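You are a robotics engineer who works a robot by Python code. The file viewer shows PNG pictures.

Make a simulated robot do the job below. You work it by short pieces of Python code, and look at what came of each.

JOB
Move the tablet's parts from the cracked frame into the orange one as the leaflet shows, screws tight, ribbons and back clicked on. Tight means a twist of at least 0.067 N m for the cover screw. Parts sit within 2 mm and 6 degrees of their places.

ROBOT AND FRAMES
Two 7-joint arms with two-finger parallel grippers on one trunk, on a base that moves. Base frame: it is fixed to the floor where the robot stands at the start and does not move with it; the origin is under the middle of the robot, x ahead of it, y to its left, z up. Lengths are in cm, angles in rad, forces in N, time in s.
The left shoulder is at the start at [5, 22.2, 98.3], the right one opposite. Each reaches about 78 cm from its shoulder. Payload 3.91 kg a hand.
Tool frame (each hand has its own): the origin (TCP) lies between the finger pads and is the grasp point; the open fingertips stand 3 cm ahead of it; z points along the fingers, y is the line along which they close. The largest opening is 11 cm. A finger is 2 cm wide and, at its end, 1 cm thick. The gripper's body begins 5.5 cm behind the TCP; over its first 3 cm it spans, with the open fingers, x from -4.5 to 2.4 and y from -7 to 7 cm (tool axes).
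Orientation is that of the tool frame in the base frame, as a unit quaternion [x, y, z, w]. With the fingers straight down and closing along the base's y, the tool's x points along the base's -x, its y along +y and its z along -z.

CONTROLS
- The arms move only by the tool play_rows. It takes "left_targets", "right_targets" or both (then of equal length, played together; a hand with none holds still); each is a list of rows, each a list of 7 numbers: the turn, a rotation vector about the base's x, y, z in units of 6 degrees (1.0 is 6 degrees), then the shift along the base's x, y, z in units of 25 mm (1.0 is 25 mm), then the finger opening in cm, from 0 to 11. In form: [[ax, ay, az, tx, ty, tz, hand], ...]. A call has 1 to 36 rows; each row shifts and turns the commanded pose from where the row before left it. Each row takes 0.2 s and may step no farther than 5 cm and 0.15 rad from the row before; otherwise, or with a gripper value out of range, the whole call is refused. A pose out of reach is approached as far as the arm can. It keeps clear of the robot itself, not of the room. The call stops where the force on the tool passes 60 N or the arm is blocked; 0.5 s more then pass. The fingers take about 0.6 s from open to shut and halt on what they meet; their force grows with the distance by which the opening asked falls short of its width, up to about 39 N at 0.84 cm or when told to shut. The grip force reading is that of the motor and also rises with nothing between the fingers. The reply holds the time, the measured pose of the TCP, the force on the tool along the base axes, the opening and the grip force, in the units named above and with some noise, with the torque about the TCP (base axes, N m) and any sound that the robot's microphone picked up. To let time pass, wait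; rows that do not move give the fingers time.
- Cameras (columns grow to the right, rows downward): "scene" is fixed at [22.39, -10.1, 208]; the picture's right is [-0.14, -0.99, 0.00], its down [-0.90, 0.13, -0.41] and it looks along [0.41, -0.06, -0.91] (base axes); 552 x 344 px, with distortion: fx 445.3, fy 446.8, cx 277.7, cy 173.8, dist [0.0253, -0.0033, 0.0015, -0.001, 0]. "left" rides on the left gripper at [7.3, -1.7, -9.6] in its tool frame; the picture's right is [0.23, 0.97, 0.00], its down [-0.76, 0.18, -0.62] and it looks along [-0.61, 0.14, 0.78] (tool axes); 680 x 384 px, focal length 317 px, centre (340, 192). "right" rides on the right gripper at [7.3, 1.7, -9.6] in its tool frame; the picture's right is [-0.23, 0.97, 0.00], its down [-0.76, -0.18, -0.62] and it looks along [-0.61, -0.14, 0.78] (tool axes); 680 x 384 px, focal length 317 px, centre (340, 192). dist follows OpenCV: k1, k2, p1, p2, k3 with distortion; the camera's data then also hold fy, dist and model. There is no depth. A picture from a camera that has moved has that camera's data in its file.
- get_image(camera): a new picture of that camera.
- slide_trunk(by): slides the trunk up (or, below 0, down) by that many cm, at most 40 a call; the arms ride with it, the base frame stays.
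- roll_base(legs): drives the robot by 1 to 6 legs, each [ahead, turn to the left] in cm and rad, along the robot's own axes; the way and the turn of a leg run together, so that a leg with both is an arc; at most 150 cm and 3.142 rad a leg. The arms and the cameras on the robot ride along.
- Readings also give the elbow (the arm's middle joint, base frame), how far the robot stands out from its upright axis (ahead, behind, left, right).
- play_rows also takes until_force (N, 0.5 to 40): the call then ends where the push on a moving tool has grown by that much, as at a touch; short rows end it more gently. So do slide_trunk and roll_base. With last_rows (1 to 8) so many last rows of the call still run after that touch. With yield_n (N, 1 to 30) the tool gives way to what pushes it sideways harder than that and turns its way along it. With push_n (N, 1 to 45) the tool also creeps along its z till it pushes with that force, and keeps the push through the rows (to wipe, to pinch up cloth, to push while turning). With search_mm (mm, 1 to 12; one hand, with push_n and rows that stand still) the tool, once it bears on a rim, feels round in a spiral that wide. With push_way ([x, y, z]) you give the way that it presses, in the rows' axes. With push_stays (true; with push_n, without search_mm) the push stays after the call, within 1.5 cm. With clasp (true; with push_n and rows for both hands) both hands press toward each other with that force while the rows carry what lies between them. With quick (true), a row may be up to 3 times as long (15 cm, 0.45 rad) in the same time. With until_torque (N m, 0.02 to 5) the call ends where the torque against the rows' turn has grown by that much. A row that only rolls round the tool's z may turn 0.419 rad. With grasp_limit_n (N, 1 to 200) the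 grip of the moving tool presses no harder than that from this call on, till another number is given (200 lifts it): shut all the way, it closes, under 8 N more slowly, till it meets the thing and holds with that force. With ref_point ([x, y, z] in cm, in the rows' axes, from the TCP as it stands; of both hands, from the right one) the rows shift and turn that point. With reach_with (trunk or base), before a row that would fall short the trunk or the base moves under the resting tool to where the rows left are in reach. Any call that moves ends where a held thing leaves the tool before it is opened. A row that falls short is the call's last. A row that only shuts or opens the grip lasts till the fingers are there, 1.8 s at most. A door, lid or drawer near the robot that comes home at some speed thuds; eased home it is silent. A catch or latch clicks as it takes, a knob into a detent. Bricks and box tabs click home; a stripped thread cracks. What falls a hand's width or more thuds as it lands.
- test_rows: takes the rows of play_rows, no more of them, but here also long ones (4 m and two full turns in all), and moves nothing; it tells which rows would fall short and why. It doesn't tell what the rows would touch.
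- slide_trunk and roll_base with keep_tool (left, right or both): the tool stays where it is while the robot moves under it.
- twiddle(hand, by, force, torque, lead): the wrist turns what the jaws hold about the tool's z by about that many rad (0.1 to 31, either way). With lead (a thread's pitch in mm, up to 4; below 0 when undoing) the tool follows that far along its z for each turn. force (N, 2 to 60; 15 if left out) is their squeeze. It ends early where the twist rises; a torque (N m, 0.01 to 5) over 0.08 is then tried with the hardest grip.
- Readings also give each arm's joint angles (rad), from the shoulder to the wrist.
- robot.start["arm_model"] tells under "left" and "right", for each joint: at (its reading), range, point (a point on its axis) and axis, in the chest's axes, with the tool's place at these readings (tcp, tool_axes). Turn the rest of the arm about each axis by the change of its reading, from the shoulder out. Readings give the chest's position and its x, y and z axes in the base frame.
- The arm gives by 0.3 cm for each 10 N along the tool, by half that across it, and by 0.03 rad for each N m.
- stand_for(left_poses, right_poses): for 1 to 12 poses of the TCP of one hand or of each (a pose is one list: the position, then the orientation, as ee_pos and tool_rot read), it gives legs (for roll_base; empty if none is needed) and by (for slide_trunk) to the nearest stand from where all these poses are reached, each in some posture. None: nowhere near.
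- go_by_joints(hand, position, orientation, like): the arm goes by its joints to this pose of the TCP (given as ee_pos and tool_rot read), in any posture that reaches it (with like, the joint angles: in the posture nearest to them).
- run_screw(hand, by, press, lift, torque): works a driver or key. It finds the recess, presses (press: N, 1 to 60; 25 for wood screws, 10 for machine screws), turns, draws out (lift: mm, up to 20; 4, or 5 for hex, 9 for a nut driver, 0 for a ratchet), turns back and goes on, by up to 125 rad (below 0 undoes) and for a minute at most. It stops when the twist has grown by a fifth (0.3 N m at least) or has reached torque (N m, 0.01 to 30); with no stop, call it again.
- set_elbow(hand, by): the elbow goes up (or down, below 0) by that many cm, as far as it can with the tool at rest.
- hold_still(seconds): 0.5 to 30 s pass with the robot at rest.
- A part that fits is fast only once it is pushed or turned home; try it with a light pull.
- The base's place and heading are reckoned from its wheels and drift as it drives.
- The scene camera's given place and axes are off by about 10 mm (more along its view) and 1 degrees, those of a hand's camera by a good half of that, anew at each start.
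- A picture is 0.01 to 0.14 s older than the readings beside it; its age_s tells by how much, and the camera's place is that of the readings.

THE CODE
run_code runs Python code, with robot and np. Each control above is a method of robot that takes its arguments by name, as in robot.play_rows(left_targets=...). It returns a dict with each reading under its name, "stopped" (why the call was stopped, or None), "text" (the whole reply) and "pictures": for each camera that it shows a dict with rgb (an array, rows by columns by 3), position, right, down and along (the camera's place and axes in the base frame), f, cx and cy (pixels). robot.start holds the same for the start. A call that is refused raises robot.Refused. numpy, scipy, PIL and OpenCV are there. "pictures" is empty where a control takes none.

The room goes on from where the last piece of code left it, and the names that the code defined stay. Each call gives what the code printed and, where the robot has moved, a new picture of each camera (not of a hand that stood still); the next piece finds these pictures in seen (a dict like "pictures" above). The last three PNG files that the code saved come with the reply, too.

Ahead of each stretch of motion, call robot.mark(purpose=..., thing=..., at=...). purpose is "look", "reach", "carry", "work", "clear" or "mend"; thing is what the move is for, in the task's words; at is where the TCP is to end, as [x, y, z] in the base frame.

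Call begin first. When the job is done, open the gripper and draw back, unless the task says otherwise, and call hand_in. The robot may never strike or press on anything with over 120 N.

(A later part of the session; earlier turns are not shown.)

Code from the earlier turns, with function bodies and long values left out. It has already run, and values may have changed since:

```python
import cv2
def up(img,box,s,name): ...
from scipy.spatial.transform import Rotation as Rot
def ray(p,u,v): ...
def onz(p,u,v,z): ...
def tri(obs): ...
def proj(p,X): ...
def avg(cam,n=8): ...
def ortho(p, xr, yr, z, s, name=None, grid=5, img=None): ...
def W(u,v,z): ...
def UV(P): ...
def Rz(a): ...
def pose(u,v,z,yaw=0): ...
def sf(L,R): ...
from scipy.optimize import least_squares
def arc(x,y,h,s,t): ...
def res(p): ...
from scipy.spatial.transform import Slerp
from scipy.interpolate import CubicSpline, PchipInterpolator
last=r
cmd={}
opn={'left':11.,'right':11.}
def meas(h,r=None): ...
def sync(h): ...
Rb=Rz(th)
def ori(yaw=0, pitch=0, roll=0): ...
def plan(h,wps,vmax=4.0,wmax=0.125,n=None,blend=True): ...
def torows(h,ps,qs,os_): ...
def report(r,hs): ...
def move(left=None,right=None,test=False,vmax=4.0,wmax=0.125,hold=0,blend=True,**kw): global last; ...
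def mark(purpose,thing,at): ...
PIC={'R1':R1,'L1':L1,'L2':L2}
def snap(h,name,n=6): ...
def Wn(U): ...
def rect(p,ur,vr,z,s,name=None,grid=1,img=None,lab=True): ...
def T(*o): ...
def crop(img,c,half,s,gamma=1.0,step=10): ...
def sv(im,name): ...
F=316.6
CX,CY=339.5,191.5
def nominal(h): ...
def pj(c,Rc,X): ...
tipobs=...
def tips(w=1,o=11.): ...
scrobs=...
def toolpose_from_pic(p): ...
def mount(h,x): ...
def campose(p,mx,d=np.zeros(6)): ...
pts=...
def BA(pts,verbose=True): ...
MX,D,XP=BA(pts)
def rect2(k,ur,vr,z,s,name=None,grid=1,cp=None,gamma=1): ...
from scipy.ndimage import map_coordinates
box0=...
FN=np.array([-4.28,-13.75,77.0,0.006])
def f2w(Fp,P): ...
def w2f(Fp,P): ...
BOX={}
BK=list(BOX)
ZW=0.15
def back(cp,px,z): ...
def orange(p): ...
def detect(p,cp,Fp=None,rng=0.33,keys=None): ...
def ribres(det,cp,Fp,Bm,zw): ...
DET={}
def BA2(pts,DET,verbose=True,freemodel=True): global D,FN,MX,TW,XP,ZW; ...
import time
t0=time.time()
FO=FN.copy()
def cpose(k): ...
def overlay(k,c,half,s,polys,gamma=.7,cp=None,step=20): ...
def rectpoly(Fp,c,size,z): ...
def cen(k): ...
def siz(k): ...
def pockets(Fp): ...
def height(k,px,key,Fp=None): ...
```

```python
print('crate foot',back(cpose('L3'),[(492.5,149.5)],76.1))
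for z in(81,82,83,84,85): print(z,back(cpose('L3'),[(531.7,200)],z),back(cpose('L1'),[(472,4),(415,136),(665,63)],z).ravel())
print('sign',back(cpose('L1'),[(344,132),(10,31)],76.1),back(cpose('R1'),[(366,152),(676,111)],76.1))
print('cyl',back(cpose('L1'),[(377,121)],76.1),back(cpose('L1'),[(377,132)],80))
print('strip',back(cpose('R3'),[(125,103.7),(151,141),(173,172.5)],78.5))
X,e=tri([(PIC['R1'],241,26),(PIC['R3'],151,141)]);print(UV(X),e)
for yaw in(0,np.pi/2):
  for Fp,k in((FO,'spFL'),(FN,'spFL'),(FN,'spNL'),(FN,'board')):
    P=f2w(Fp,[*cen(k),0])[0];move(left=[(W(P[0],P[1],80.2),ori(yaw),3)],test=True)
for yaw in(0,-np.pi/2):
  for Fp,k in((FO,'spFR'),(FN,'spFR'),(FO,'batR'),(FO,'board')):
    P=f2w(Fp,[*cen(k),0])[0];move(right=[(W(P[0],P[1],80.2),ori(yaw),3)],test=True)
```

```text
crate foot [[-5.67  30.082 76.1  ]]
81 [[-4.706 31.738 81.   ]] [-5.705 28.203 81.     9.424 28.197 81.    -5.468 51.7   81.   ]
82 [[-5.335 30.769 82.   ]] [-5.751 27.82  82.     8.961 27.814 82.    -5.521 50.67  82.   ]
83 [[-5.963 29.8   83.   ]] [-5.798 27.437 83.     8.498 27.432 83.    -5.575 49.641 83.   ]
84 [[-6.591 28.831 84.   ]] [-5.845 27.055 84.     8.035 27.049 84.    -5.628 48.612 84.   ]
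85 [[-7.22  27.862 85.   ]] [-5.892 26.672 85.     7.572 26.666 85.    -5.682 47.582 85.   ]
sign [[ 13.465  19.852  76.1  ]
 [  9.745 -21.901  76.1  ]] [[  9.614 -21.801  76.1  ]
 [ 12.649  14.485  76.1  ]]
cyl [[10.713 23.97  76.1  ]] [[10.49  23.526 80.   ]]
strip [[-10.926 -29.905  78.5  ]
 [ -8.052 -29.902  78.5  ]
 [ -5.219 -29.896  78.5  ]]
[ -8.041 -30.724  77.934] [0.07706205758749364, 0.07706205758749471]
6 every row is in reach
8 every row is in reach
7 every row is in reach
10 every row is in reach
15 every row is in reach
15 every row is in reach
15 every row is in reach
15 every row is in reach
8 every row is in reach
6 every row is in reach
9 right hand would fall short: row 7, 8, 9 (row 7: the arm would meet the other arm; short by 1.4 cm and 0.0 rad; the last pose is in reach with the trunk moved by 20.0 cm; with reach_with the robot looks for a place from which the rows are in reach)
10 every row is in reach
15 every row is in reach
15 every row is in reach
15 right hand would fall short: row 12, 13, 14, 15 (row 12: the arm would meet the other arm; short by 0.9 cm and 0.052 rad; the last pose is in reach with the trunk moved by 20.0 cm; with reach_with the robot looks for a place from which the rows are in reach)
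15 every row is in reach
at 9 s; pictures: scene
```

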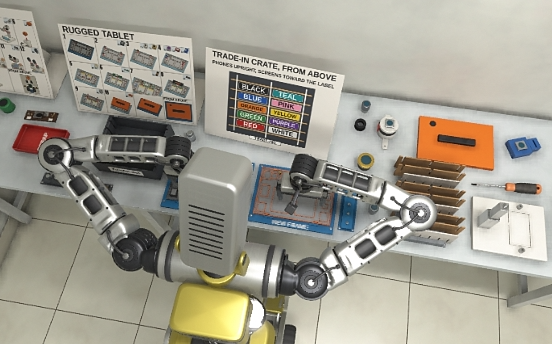

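```python
_plan=plan
def plan(h,wps,vmax=4.0,wmax=0.125,n=None,blend=True):
    P=[cmd[h][0]];Q=[cmd[h][1]];O=[opn[h]]
    for w in wps:
        P.append(np.array(w[0],float) if w[0] is not None else P[-1]);Q.append(w[1] if len(w)>1 and w[1] is not None else Q[-1]);O.append(w[2] if len(w)>2 and w[2] is not None else O[-1])
    P=np.array(P)
    vm=[(w[3] if len(w)>3 else vmax) for w in wps]
    d=[max(np.linalg.norm(P[i+1]-P[i])/vm[i],(Q[i+1]*Q[i].inv()).magnitude()/wmax,0.3) for i in range(len(P)-1)]
    s=np.r_[0,np.cumsum(d)]
    PU=np.array([UV(p) for p in P])
    f=PchipInterpolator(s,PU,axis=0) if (blend and len(P)>2) else (lambda t:np.array([np.interp(t,s,PU[:,k]) for k in range(3)]).T)
    sl=Slerp(s,Rot.concatenate(Q))
    N=n or max(2,int(np.ceil(s[-1]+1.0)))
    while True:
        v=np.minimum(np.minimum((np.arange(N)+1.)/2.0,(N-np.arange(N)-.2)/2.2),1.0)
        t=np.cumsum(v);t=np.clip(t/t[-1]*s[-1],0,s[-1])
        ps=np.array([W(*x) for x in f(t)]);qs=sl(t);os_=np.array(O)[np.clip(np.searchsorted(s,t-1e-9),1,len(O)-1)]
        dp=np.linalg.norm(np.diff(np.vstack([P[0],ps]),axis=0),axis=1)
        qq=Rot.concatenate([Q[0],qs]);dq=(qq[1:]*qq[:-1].inv()).magnitude()
        if n or (dp.max()<=4.9 and dq.max()<=0.147): break
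        N+=1
    return ps,qs,os_
def FP(Fp,ab,ztip): P=f2w(Fp,[ab[0],ab[1],0])[0];return W(P[0],P[1],ztip+3)
def O_(yaw=0): return ori(FN[3]+yaw)
wl=[(FP(FO,cen('spNL'),79.5),O_(),3.0)];wr=[(W(-10,-30,87),O_(),11)]
mark('reach','near left speaker',wl[0][0])
move(left=wl,right=wr)
snap('left','L4');snap('right','R4')
def tipspoly(k):
    p=PIC[k];cp=cpose(k);c,Rc=mount(p['hand'],MX[p['hand']]);Rt=cp[1]*Rc.inv();t=cp[0]-Rt.apply(c);return t,Rt
def footprint(k,z):
    t,Rt=tipspoly(k);o=PIC[k]['open']/2;out=[]
    for s in(-1,1):
        P=t+Rt.apply([[.95,s*o,3],[-.95,s*o,3],[-.95,s*(o+1),3],[.95,s*(o+1),3]]);out.append((P.copy(),(255,255,0)));P[:,2]=z;out.append((P,(255,0,0)))
    return out
sv(overlay('L4',(340,125),(170,120),4,pockets(FO)+footprint('L4',77.2),.6),'a.png')
up(PIC['R4']['rgb'],(200,0,480,220),5,'b.png')
```

```text
t=10.0 stop=None
 left uvz=[-9.704 24.071 82.62 ] err=[-0.173 -0.029  0.12 ] rerr=[0.    0.    0.005] F=[-0.2 -0.2  0.7] T=[ 0.01 -0.02  0.03] op=3.06 g=0.1 j=[ 1.96  1.23 -1.85  2.44 -1.42  1.53 -1.95]
 right uvz=[ -9.808 -29.995  87.1  ] err=[0.192 0.005 0.1  ] rerr=[0.002 0.    0.001] F=[0.3 0.5 0.1] T=[-0.   -0.03 -0.01] op=10.99 g=0.0 j=[ 1.88  1.48 -1.56  2.37 -1.32  1.77 -2.22]
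  >> left joints allow a turn about the tool's z of: [1.047, -4.887]
  >> right joints allow a turn about the tool's z of: [5.236, -0.698]
at 10 s; pictures: scene, right, left, a.png, b.png
```

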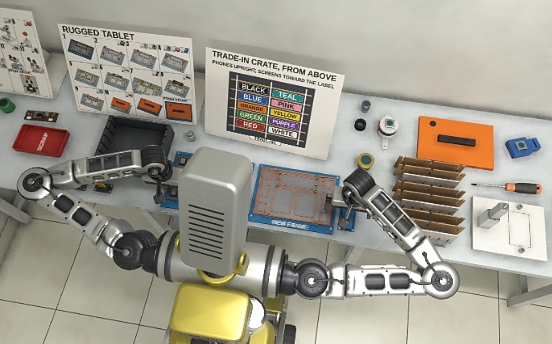

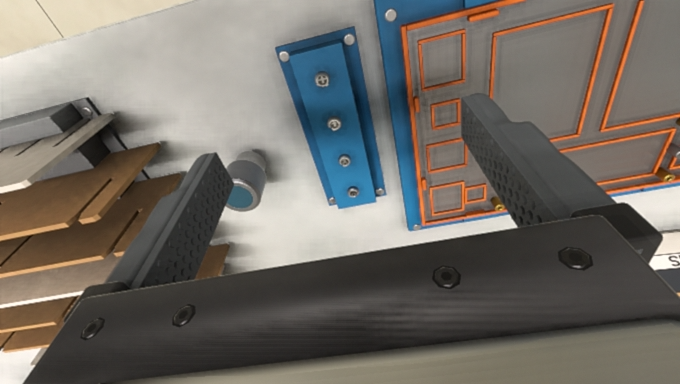

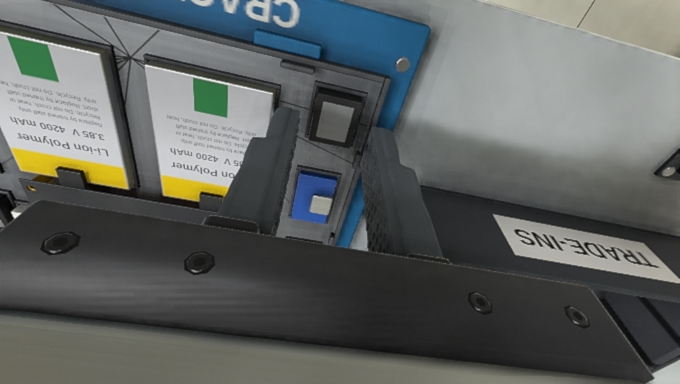

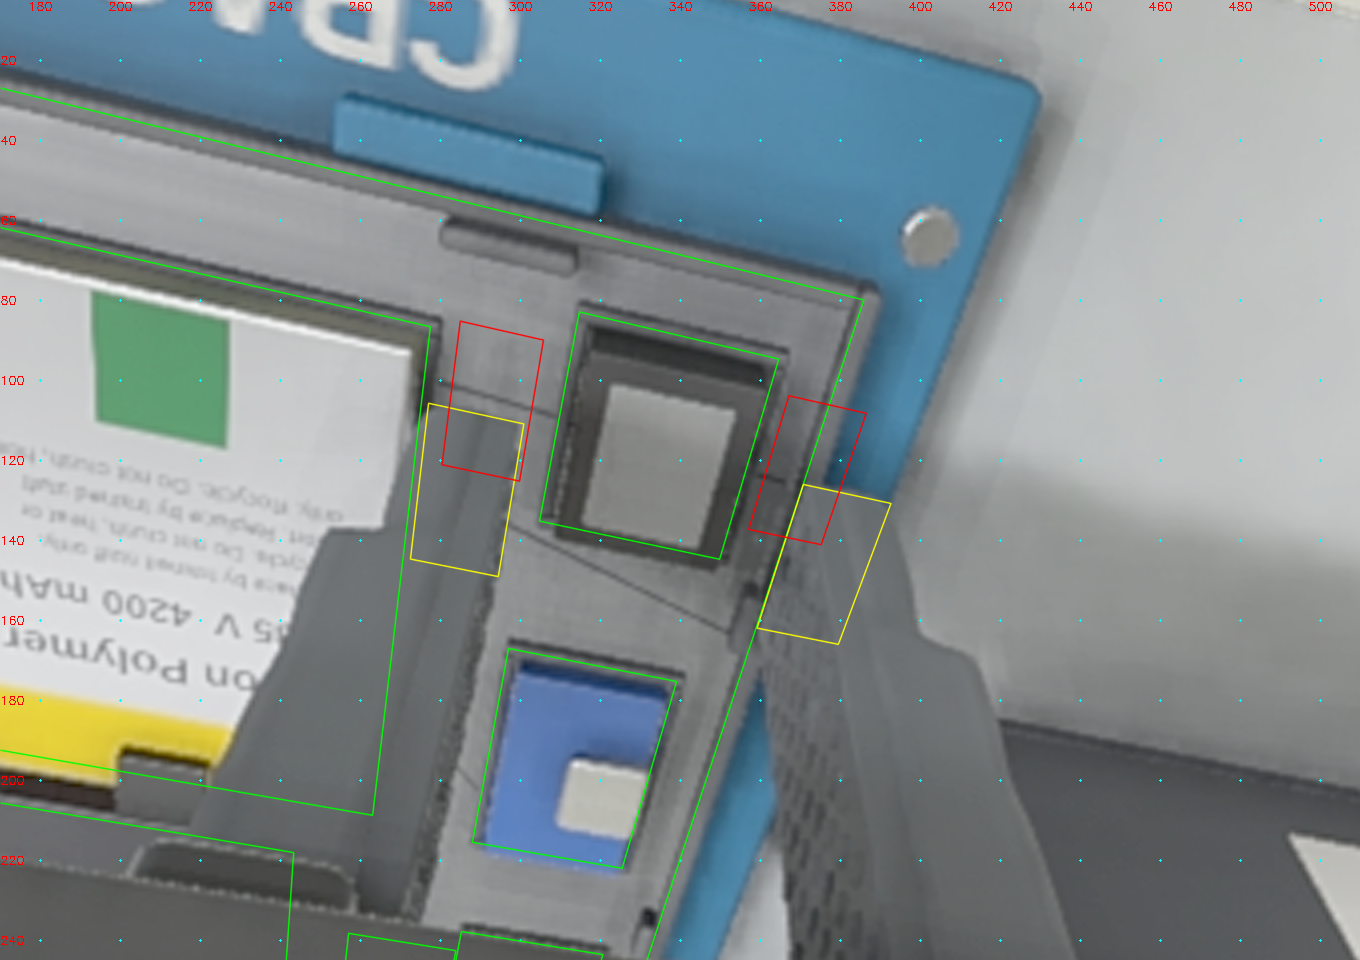

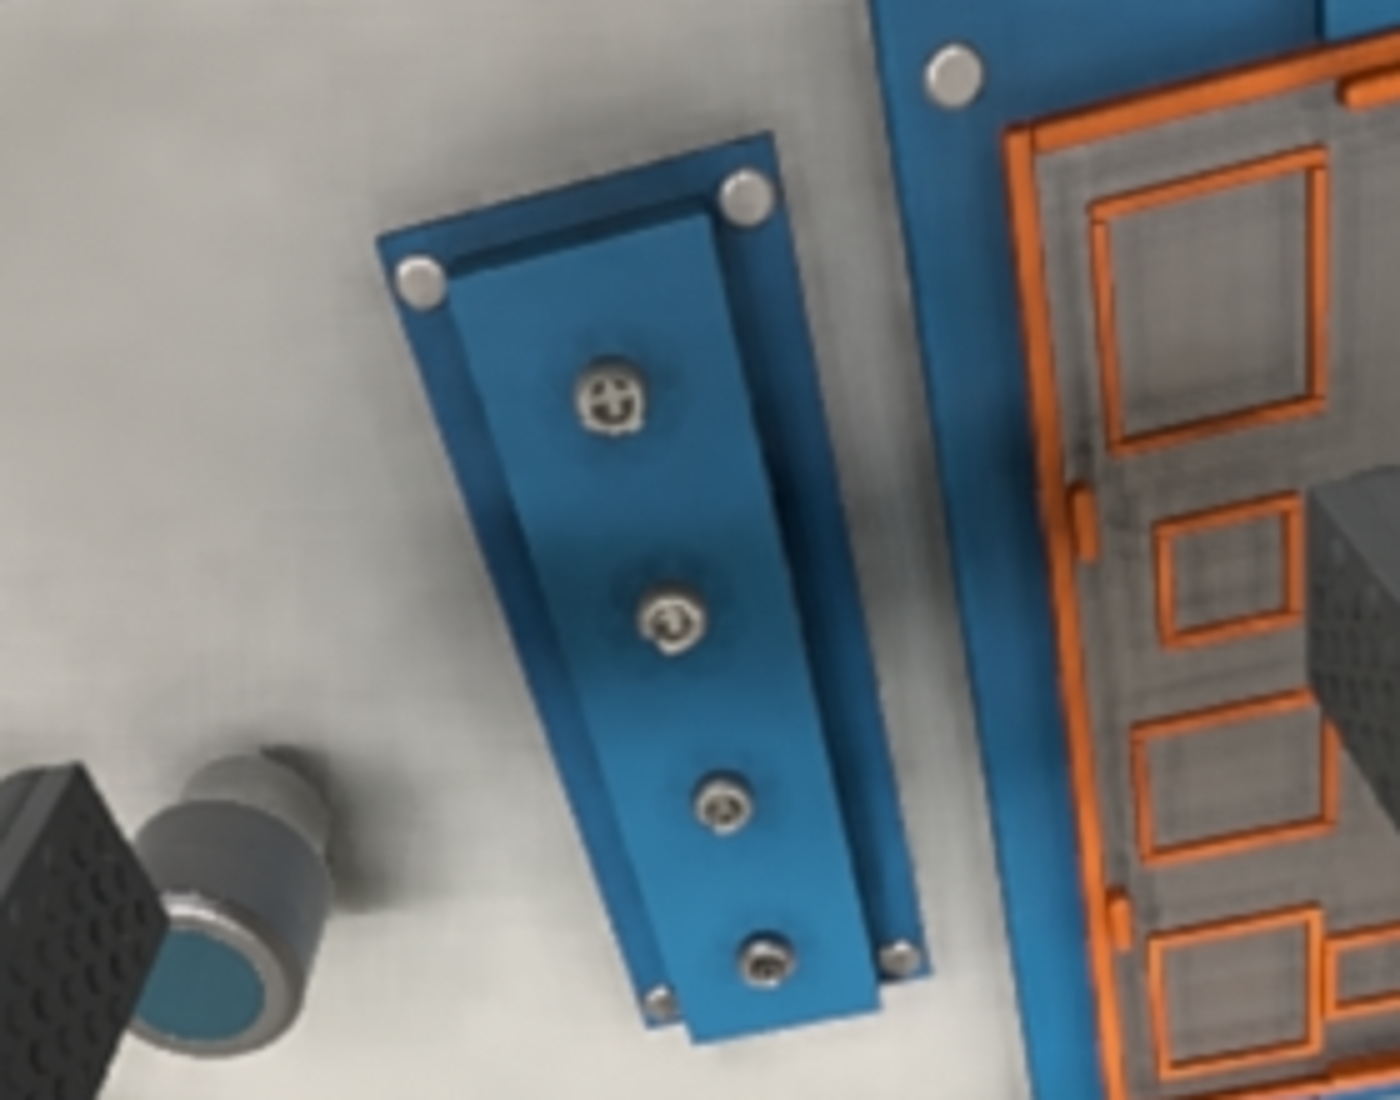

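```python
FO[:2]=f2w(FN,[0,28.04,0])[0,:2]
def resync(h,k=None):
    """take the best estimate of the tool's pose as the base of the next steps"""
    if k is None: sync(h)
    else:
        t,Rt=tipspoly(k);cmd[h]=(W(*t),Rb*Rt)
def grip(h,o,n=3,**kw):
    global last
    r=robot.play_rows(**{h+'_targets':[[0.]*6+[float(o)]]*n},**kw);last=r;opn[h]=o;report(r,[h]);return r
resync('left','L4')
tg=FP(FO,cen('spNL')+[0,.03],77.2)
mark('reach','near left speaker',tg)
move(left=[(tg,O_(),3.0,1.2)],hold=2)
grip('left',1.8)
snap('left','L5')
sv(overlay('L5',(335,140),(90,70),7,pockets(FO),.6),'a.png')
```

```text
t=11.1 stop=None
 left uvz=[-9.354 24.224 80.51 ] err=[0.177 0.054 0.31 ] rerr=[ 0.     0.    -0.004] F=[-1.7 -0.8  5.4] T=[0.07 0.05 0.02] op=3.05 g=0.0 j=[ 1.9   1.23 -1.88  2.44 -1.5   1.49 -1.96]
  >> left joints allow a turn about the tool's z of: [1.047, -4.887]
t=12.1 stop=None
 left uvz=[-9.577 24.101 80.38 ] err=[-0.046 -0.069  0.18 ] rerr=[ 0.002 -0.002 -0.004] F=[-1.9 -2.8  5.1] T=[0.02 0.05 0.05] op=2.11 g=15.0 j=[ 1.9   1.22 -1.88  2.44 -1.5   1.49 -1.96]
  >> left joints allow a turn about the tool's z of: [1.047, -4.887]
at 12 s; pictures: scene, left, a.png
```

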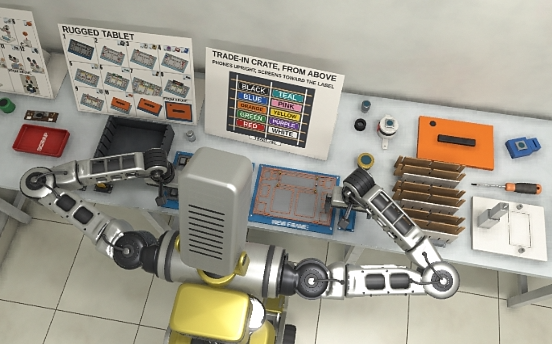

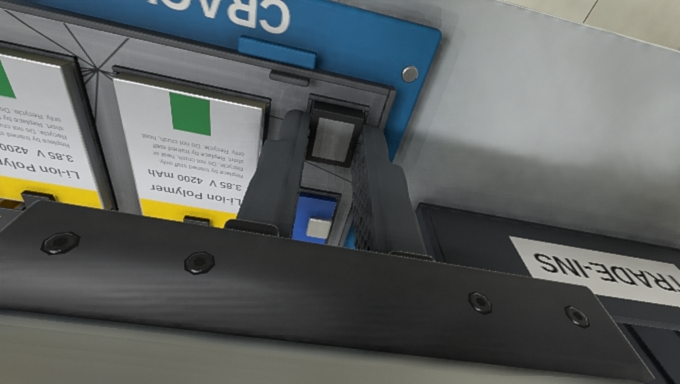

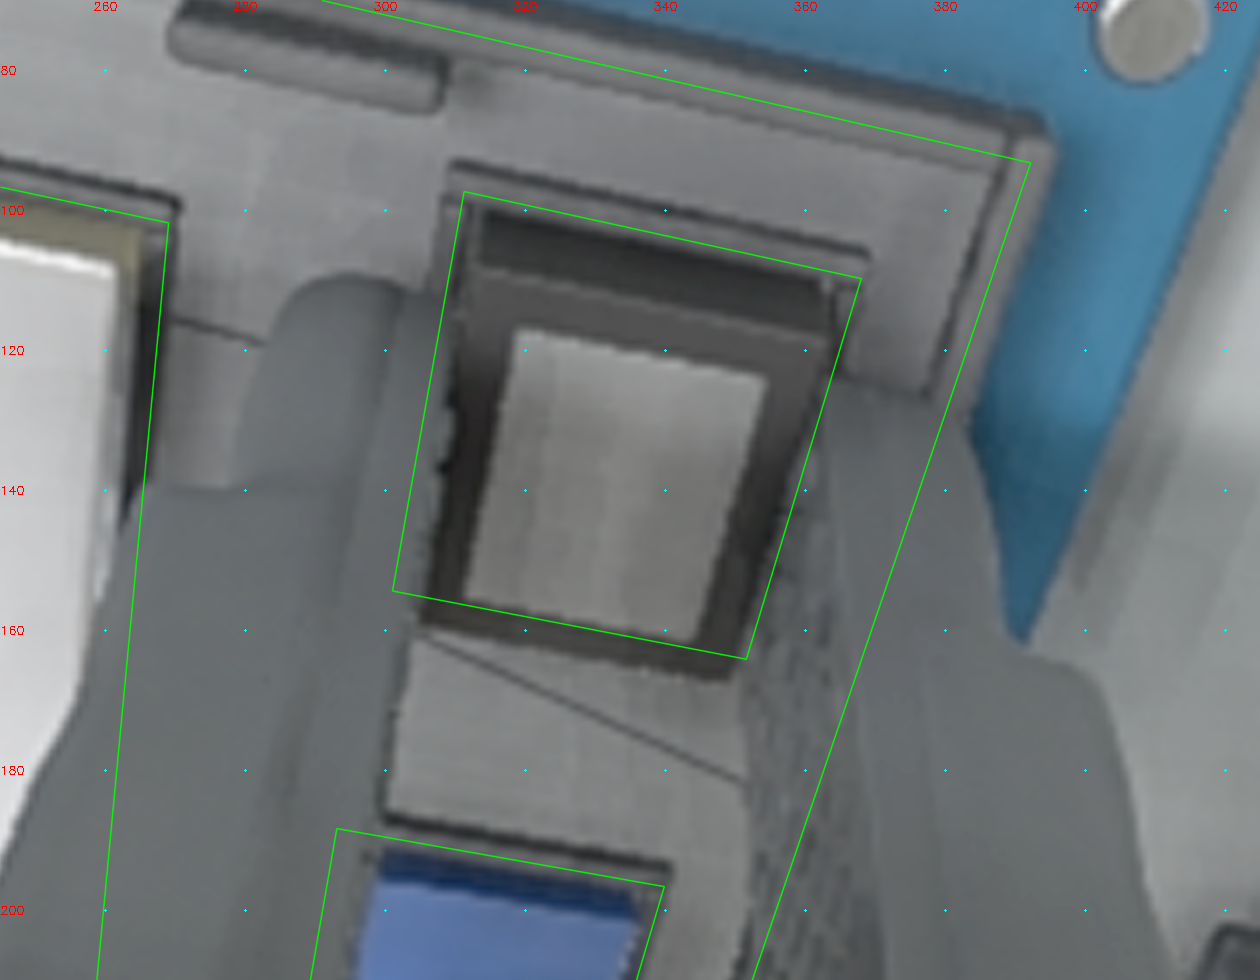

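```python
def inhand(k,px,zt):
    h=PIC[k]['hand'];P=back(mount(h,MX[h]),px,zt);return P
P=inhand('L5',[(318.5,116.7),(354.7,123.7),(344.3,161.7),(311,155.3)],2.58);print(P,P.mean(0))
off=P.mean(0)[:2]
def aim(Fp,ab,ztip,yaw,off=(0,0)):
    """TCP so that the held point (tool x,y = off) is over frame point ab"""
    return FP(Fp,ab,ztip)-O_(yaw).apply([off[0],off[1],0])
def carry(h,tg,yaw,up_=2.6,**kw):
    p0=cmd[h][0];d=tg-p0;d[2]=0;e=d/np.linalg.norm(d);zt=max(p0[2],tg[2]-.7)+up_;Z=np.array([0,0,1.])
    a=p0+Z*1.0;b=p0+e*2.5;b[2]=zt;c=tg-e*2.5;c[2]=zt;dd=tg+Z*.8
    return move(**{h:[(a,None,None,1.2),(b,None,None,2.5),(c,O_(yaw),None,4.2),(dd,None,None,2.2),(tg,None,None,1.0)]},**kw)
def locate(k,Fp=None,verbose=True,prior=None):
    """refine the picture's camera pose on the new frame's ribs"""
    p=PIC[k];h=p['hand'];Bm=np.array([BOX[b] for b in BK]);d=np.zeros(6)
    t0,R0_=toolpose_from_pic(p);c,Rc=mount(h,MX[h])
    def cpd(d): Rt=Rot.from_rotvec(d[3:])*R0_;return t0+d[:3]+Rt.apply(c),Rt*Rc
    for it in range(3):
        det=detect(p,cpd(d))
        if len(det)<8: print('few ribs',len(det));break
        s=least_squares(lambda x:np.r_[ribres(det,cpd(x),FN,Bm,ZW)*det[:,4]/.5,x[:3]/.08,x[3:]/.002],d,loss='soft_l1',f_scale=2);d=s.x
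    D[k]=d;DET[k]=det
    t,Rt=tipspoly(k)
    if verbose:
        Jc=np.sqrt(np.diag(np.linalg.inv(s.jac.T@s.jac))) if len(det)>=8 else None
        print(k,'n',len(det),'rms',np.std(ribres(det,cpd(d),FN,Bm,ZW)).round(4) if len(det) else None,'d',d,'sd',Jc,'\n  tcp',t,'minus cmd',t-UV(p['cmd'][0]),'rot',(Rt*(Rb.inv()*p['cmd'][1]).inv()).as_rotvec().round(4))
    return t,Rt
tg=aim(FN,cen('spNL'),78.0,0,off)
mark('carry','near left speaker',aim(FN,cen('spNL'),77.36,0,off))
carry('left',tg,0)
snap('left','L6');t,Rt=locate('L6')
sv(overlay('L6',(335,120),(110,80),6,pockets(FN),.7),'a.png')
```

```text
[[ 1.058 -0.772  2.58 ]
 [ 1.094  0.758  2.58 ]
 [-0.834  0.78   2.58 ]
 [-0.844 -0.752  2.58 ]] [0.118 0.003 2.58 ]
t=14.8 stop=None
 left uvz=[-9.511 -4.012 81.02 ] err=[ 0.068 -0.109  0.02 ] rerr=[ 0.002 -0.002 -0.004] F=[ 0.5  0.7 -0.4] T=[ 0.02 -0.02  0.  ] op=2.12 g=15.5 j=[ 1.87  0.1  -1.75  1.97 -1.35  1.32 -1.34]
  >> left joints allow a turn about the tool's z of: [1.571, -5.061]
L6 n 197 rms 0.0088 d [-0.006  0.09  -0.003  0.001  0.     0.   ] sd [0.005 0.007 0.01  0.001 0.001 0.001] 
  tcp [-9.494 -3.862 81.003] minus cmd [0.086 0.041 0.003] rot [ 0.003 -0.001 -0.004]
at 15 s; pictures: scene, left, a.png
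```

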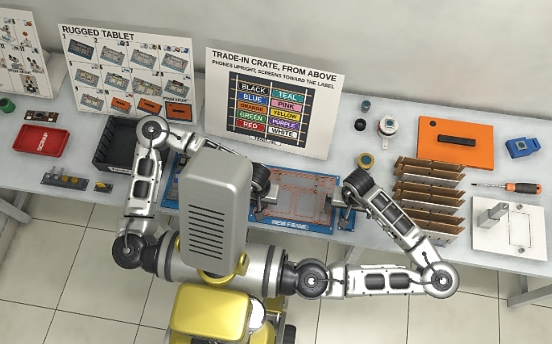

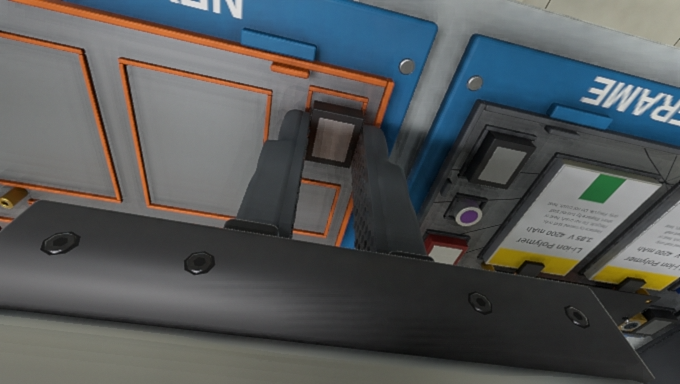

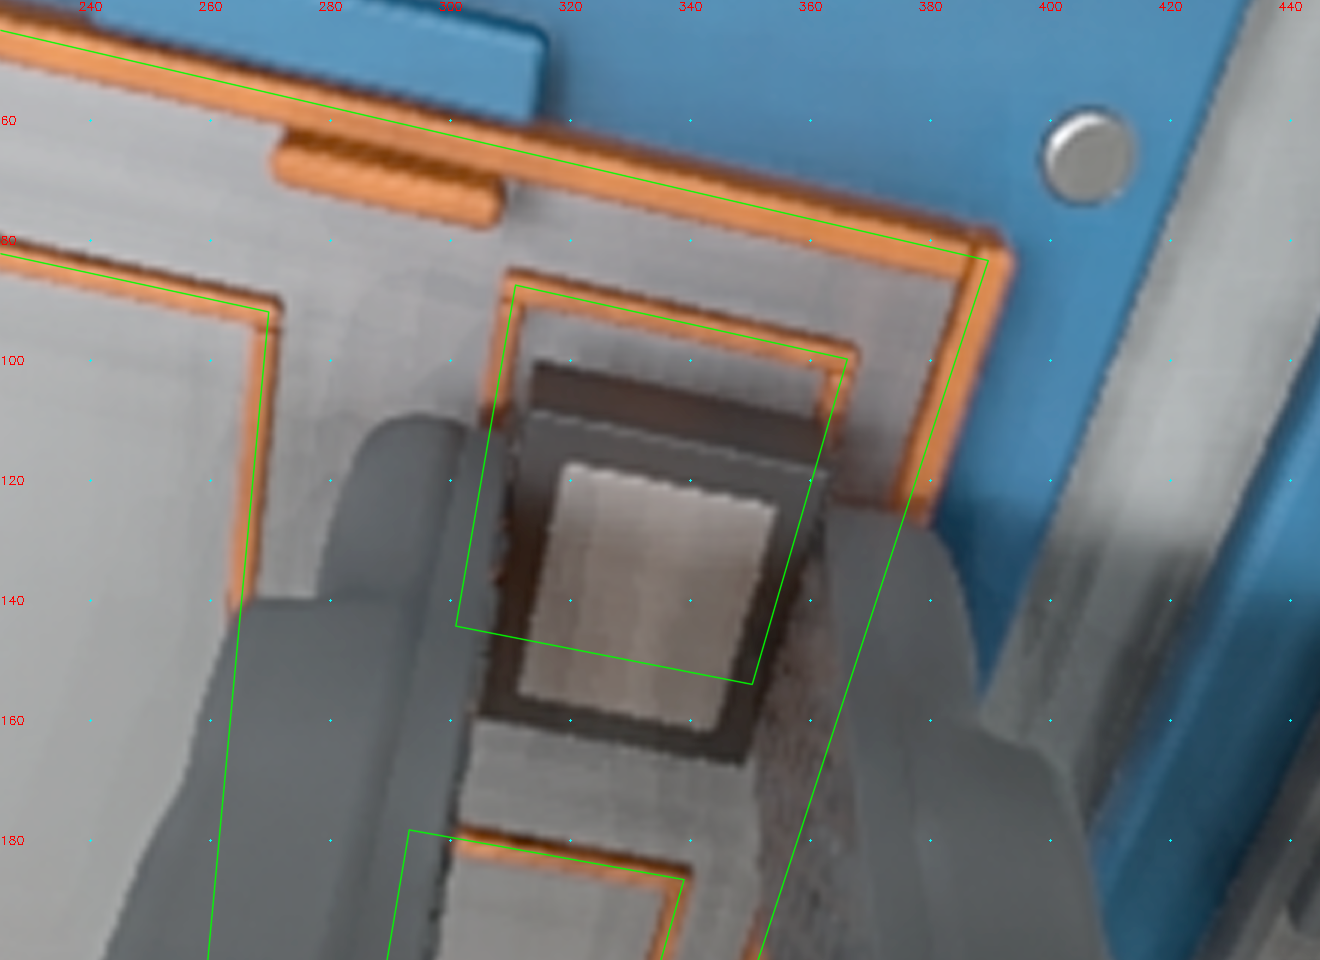

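```python
resync('left','L6')
tg=aim(FN,cen('spNL'),77.32,0,off)
move(left=[(tg+[0,0,.35],O_(),None,.5),(tg,O_(),None,.35)],hold=2)
snap('left','L7');t,Rt=locate('L7')
print('part in frame',w2f(FN,t+Rt.apply([*off,2.58]))[0]-[*cen('spNL'),0])
sv(overlay('L7',(335,140),(90,70),7,pockets(FN),.7),'a.png')
```

```text
t=15.9 stop=None
 left uvz=[-9.548 -3.929 80.51 ] err=[ 0.032 -0.026  0.19 ] rerr=[ 0.002 -0.002 -0.004] F=[-0.2  0.7  3.1] T=[ 0.02  0.02 -0.01] op=2.12 g=14.8 j=[ 1.86  0.09 -1.76  1.97 -1.36  1.32 -1.33]
  >> left joints allow a turn about the tool's z of: [1.571, -5.061]
L7 n 181 rms 0.016 d [-0.055  0.004 -0.08   0.     0.001  0.   ] sd [0.005 0.007 0.01  0.001 0.001 0.001] 
  tcp [-9.572 -3.902 80.386] minus cmd [0.008 0.001 0.066] rot [ 0.003 -0.001 -0.004]
part in frame [0.009 0.009 0.82 ]
at 16 s; pictures: scene, left, a.png
```

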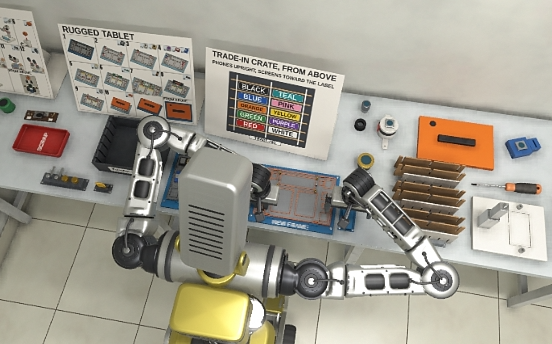

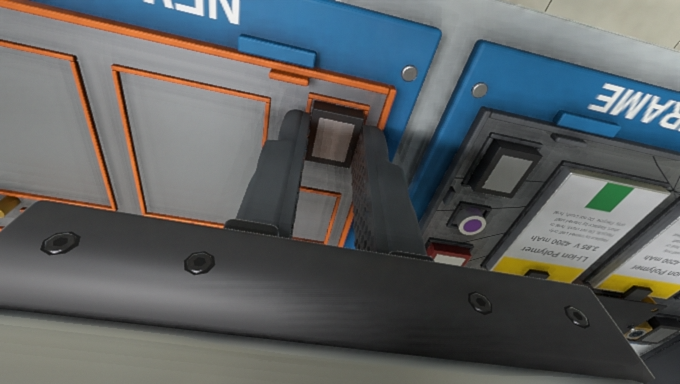

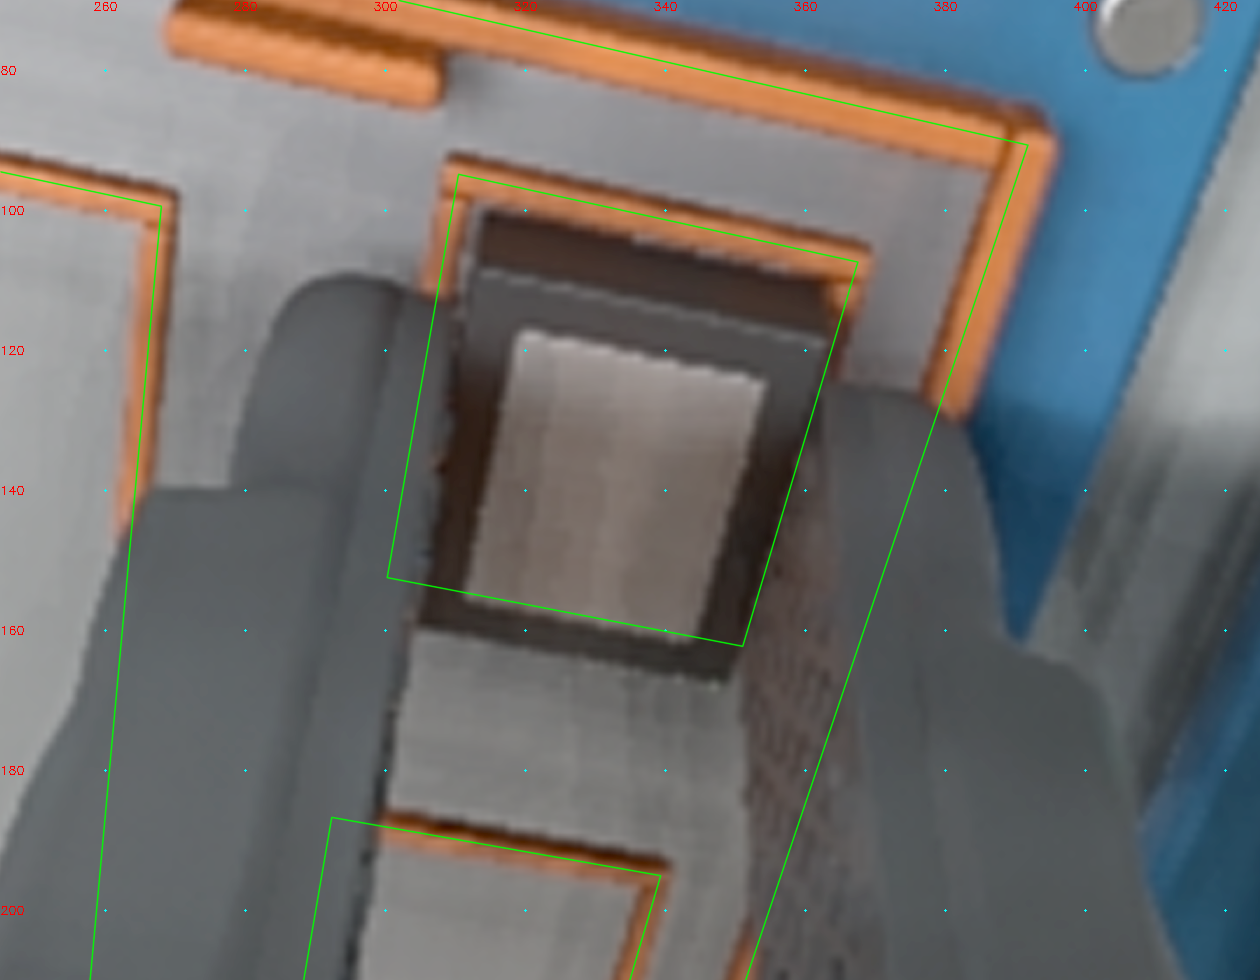

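```python
H=np.pi/2
def goto(h,tg,yaw,o,zt=84.0,o0=None,**kw):
    """rise straight, cross at TCP height zt while turning and opening, sink to tg"""
    p0=cmd[h][0];d=tg-p0;d[2]=0;L=np.linalg.norm(d);e=d/L;Z=np.array([0,0,1.]);m=min(2.5,L/3)
    a=p0+Z*1.3;b=p0+e*m;b[2]=max(zt,a[2]);c=tg-e*m;c[2]=max(zt,tg[2])
    w=[(a,None,o0,1.4),(b,None,o,2.6),(c,O_(yaw),o,4.2),(tg,None,o,1.8)]
    return move(**{h:w},**kw)
mark('clear','near left speaker',cmd['left'][0]+[0,0,1.3])
grip('left',2.9,2)
tg=FP(FO,cen('spFL'),79.2)
mark('reach','far left speaker',FP(FO,cen('spFL'),77.42))
goto('left',tg,H,3.4)
snap('left','L8')
def cmdcp(k):
    p=PIC[k];h=p['hand'];c,Rc=mount(h,MX[h]);Rt=Rb.inv()*p['cmd'][1];return UV(p['cmd'][0])+Rt.apply(c),Rt*Rc
print(tipspoly('L8')[0]-UV(cmd['left'][0]))
sv(overlay('L8',(335,125),(130,100),5,pockets(FO)+footprint('L8',77.4),.6),'a.png')
```

```text
t=16.7 stop=None
 left uvz=[-9.51  -3.886 80.51 ] err=[0.07  0.017 0.19 ] rerr=[0.004 0.001 0.001] F=[-0.2  0.6  4. ] T=[0.09 0.02 0.02] op=2.92 g=0.3 j=[ 1.86  0.1  -1.76  1.97 -1.36  1.32 -1.33]
  >> left joints allow a turn about the tool's z of: [1.571, -5.061]
t=20.8 stop=None
 left uvz=[ 1.527 24.097 82.25 ] err=[0.044 0.021 0.05 ] rerr=[-0.004  0.001  0.   ] F=[ 0.2 -0.3 -0.7] T=[-0.01 -0.01  0.  ] op=3.40 g=0.0 j=[ 2.02  0.97 -2.02  2.01 -1.37  1.4  -0.62]
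  >> left joints allow a turn about the tool's z of: [2.269, -3.665]
[0.071 0.013 0.037]
at 21 s; pictures: scene, left, a.png
```

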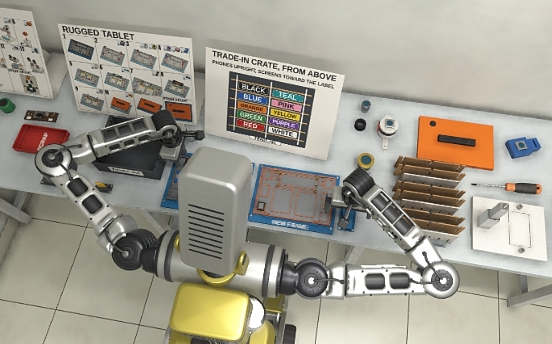

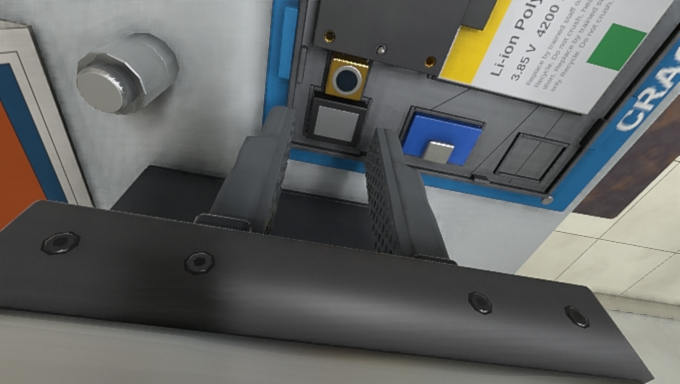

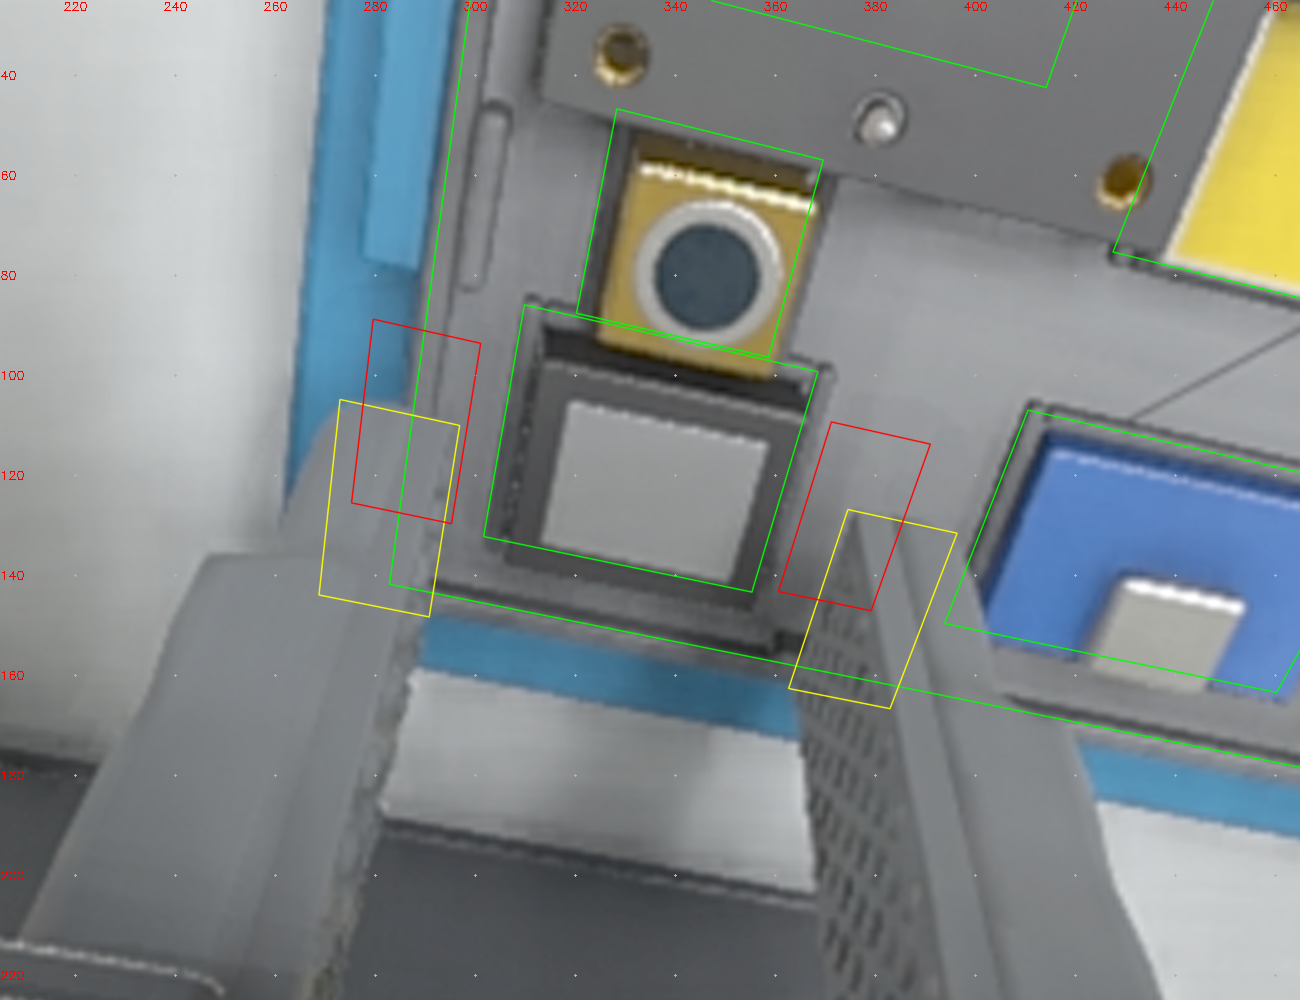

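```python
tg=FP(FO,cen('spFL')+[-.04,0],77.42)
move(left=[(tg,O_(H),3.4,1.2)])
grip('left',2.2)
snap('left','L9')
def gray(p,w=(1/3,1/3,1/3)): return p['rgb'].astype(float)@np.array(w)
def fitrect(k,cp,z,size,x0,w=(1/3,1/3,1/3),sign=1,rng=.2,edges=(0,1,2,3),free=False):
    """rectangle (size along plane x,y) on plane z in the frame of cp; sign=+1: inside brighter. returns x,y,yaw,(size)"""
    G=gray(PIC[k],w);x=np.array(list(x0)+list(size),float)
    for it in range(3):
        obs=[];c,s=np.cos(x[2]),np.sin(x[2]);Rm=np.array([[c,-s],[s,c]]);ts=np.linspace(-rng,rng,33)
        for e in edges:
            ax=e//2;sg=(-1,1)[e%2]
            for a in np.linspace(-.38,.38,12)*x[4-ax]:
                L_=np.zeros((33,2));L_[:,ax]=sg*(x[3+ax]/2+ts);L_[:,1-ax]=a
                P=np.c_[L_@Rm.T+x[:2],np.full(33,z)];px=pj(*cp,P)
                if px.min()<1 or px[:,0].max()>678 or px[:,1].max()>382: continue
                pr=map_coordinates(G,[px[:,1],px[:,0]],order=3,prefilter=False);g=-sign*np.gradient(pr);i=np.argmax(g)
                if i in(0,32) or g[i]<.3: continue
                m=np.clip(g-g[i]*.6,0,None);lo=hi=i
                while lo>0 and m[lo-1]>0: lo-=1
                while hi<32 and m[hi+1]>0: hi+=1
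                ic=(m[lo:hi+1]*np.arange(lo,hi+1)).sum()/m[lo:hi+1].sum()
                obs.append([ax,sg,np.interp(ic,range(33),P[:,0]),np.interp(ic,range(33),P[:,1])])
        obs=np.array(obs);ax=obs[:,0].astype(int)
        def res(y):
            c,s=np.cos(y[2]),np.sin(y[2]);L_=(obs[:,2:]-y[:2])@np.array([[c,-s],[s,c]])
            return np.r_[(L_[np.arange(len(obs)),ax]*obs[:,1]-y[3:][ax]/2)/.015,(y[3:]-size)/(.3 if free else .004),(y[:3]-x0)/.5]
        s_=least_squares(res,x,loss='cauchy');x=s_.x;rng=max(.1,rng*.6)
    print('fit',k,x,'n',len(obs),'med res',(np.median(np.abs(s_.fun[:len(obs)]))*.015).round(4));return x
def toolcp(h): return mount(h,MX[h])
def rpoly(x,z):
    c,s=np.cos(x[2]),np.sin(x[2]);L_=np.array([[-1,-1],[1,-1],[1,1],[-1,1]])*x[3:5]/2
    return np.c_[L_@np.array([[c,-s],[s,c]]).T+x[:2],np.full(4,z)]
def t2w(k,P): t,Rt=tipspoly(k);return t+Rt.apply(P)
fitrect('L7',toolcp('left'),2.6,(1.93,1.53),[0,0,0],free=True)
x=fitrect('L9',toolcp('left'),2.63,(1.53,1.93),[0,0,0],free=True);off=x[:2]
mark('carry','far left speaker',aim(FN,cen('spFL'),77.42,H,off))
carry('left',aim(FN,cen('spFL'),78.1,H,off),H,up_=2.8)
snap('left','L10');t,Rt=locate('L10')
x=fitrect('L10',toolcp('left'),2.63,(1.53,1.93),[0,0,0],free=True)
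sv(overlay('L10',(335,110),(130,100),5,pockets(FN)+[(t2w('L10',rpoly(x,2.63)),(255,0,0))],.7),'a.png')
```

```text
t=21.8 stop=None
 left uvz=[ 1.487 24.221 80.39 ] err=[ 0.045  0.144 -0.03 ] rerr=[-0.004  0.001  0.   ] F=[ 0.6 -0.6 -0.2] T=[-0.03  0.    0.01] op=3.40 g=0.4 j=[ 1.98  0.98 -2.04  2.01 -1.41  1.36 -0.61]
  >> left joints allow a turn about the tool's z of: [2.269, -3.665]
t=22.8 stop=None
 left uvz=[ 1.468 24.215 80.4  ] err=[ 0.026  0.138 -0.02 ] rerr=[-0.003  0.002  0.   ] F=[-2.2 -0.9  0.2] T=[0.   0.09 0.02] op=2.53 g=14.6 j=[ 1.98  0.97 -2.04  2.01 -1.41  1.37 -0.62]
  >> left joints allow a turn about the tool's z of: [2.269, -3.665]
fit L7 [ 0.094  0.009 -0.005  1.915  1.508] n 48 med res 0.003
fit L9 [ 0.019  0.017 -0.004  1.526  1.902] n 48 med res 0.0028
t=25.5 stop=None
 left uvz=[ 1.34  -3.981 81.09 ] err=[ 0.007 -0.036 -0.01 ] rerr=[-0.002  0.001 -0.003] F=[-0.9 -1.2  0.1] T=[ 0.02 -0.    0.  ] op=2.53 g=15.0 j=[ 1.89  0.09 -1.87  1.6  -1.25  1.3  -0.16]
  >> left joints allow a turn about the tool's z of: [2.793, -3.665]
L10 n 168 rms 0.012 d [ 0.125 -0.064  0.006 -0.002  0.004  0.001] sd [0.005 0.007 0.013 0.001 0.001 0.001] 
  tcp [ 1.45  -4.035 81.079] minus cmd [ 0.117 -0.09  -0.021] rot [-0.004  0.004 -0.001]
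fit L10 [ 0.014  0.014 -0.002  1.522  1.904] n 48 med res 0.0034
at 26 s; pictures: scene, left, a.png
```

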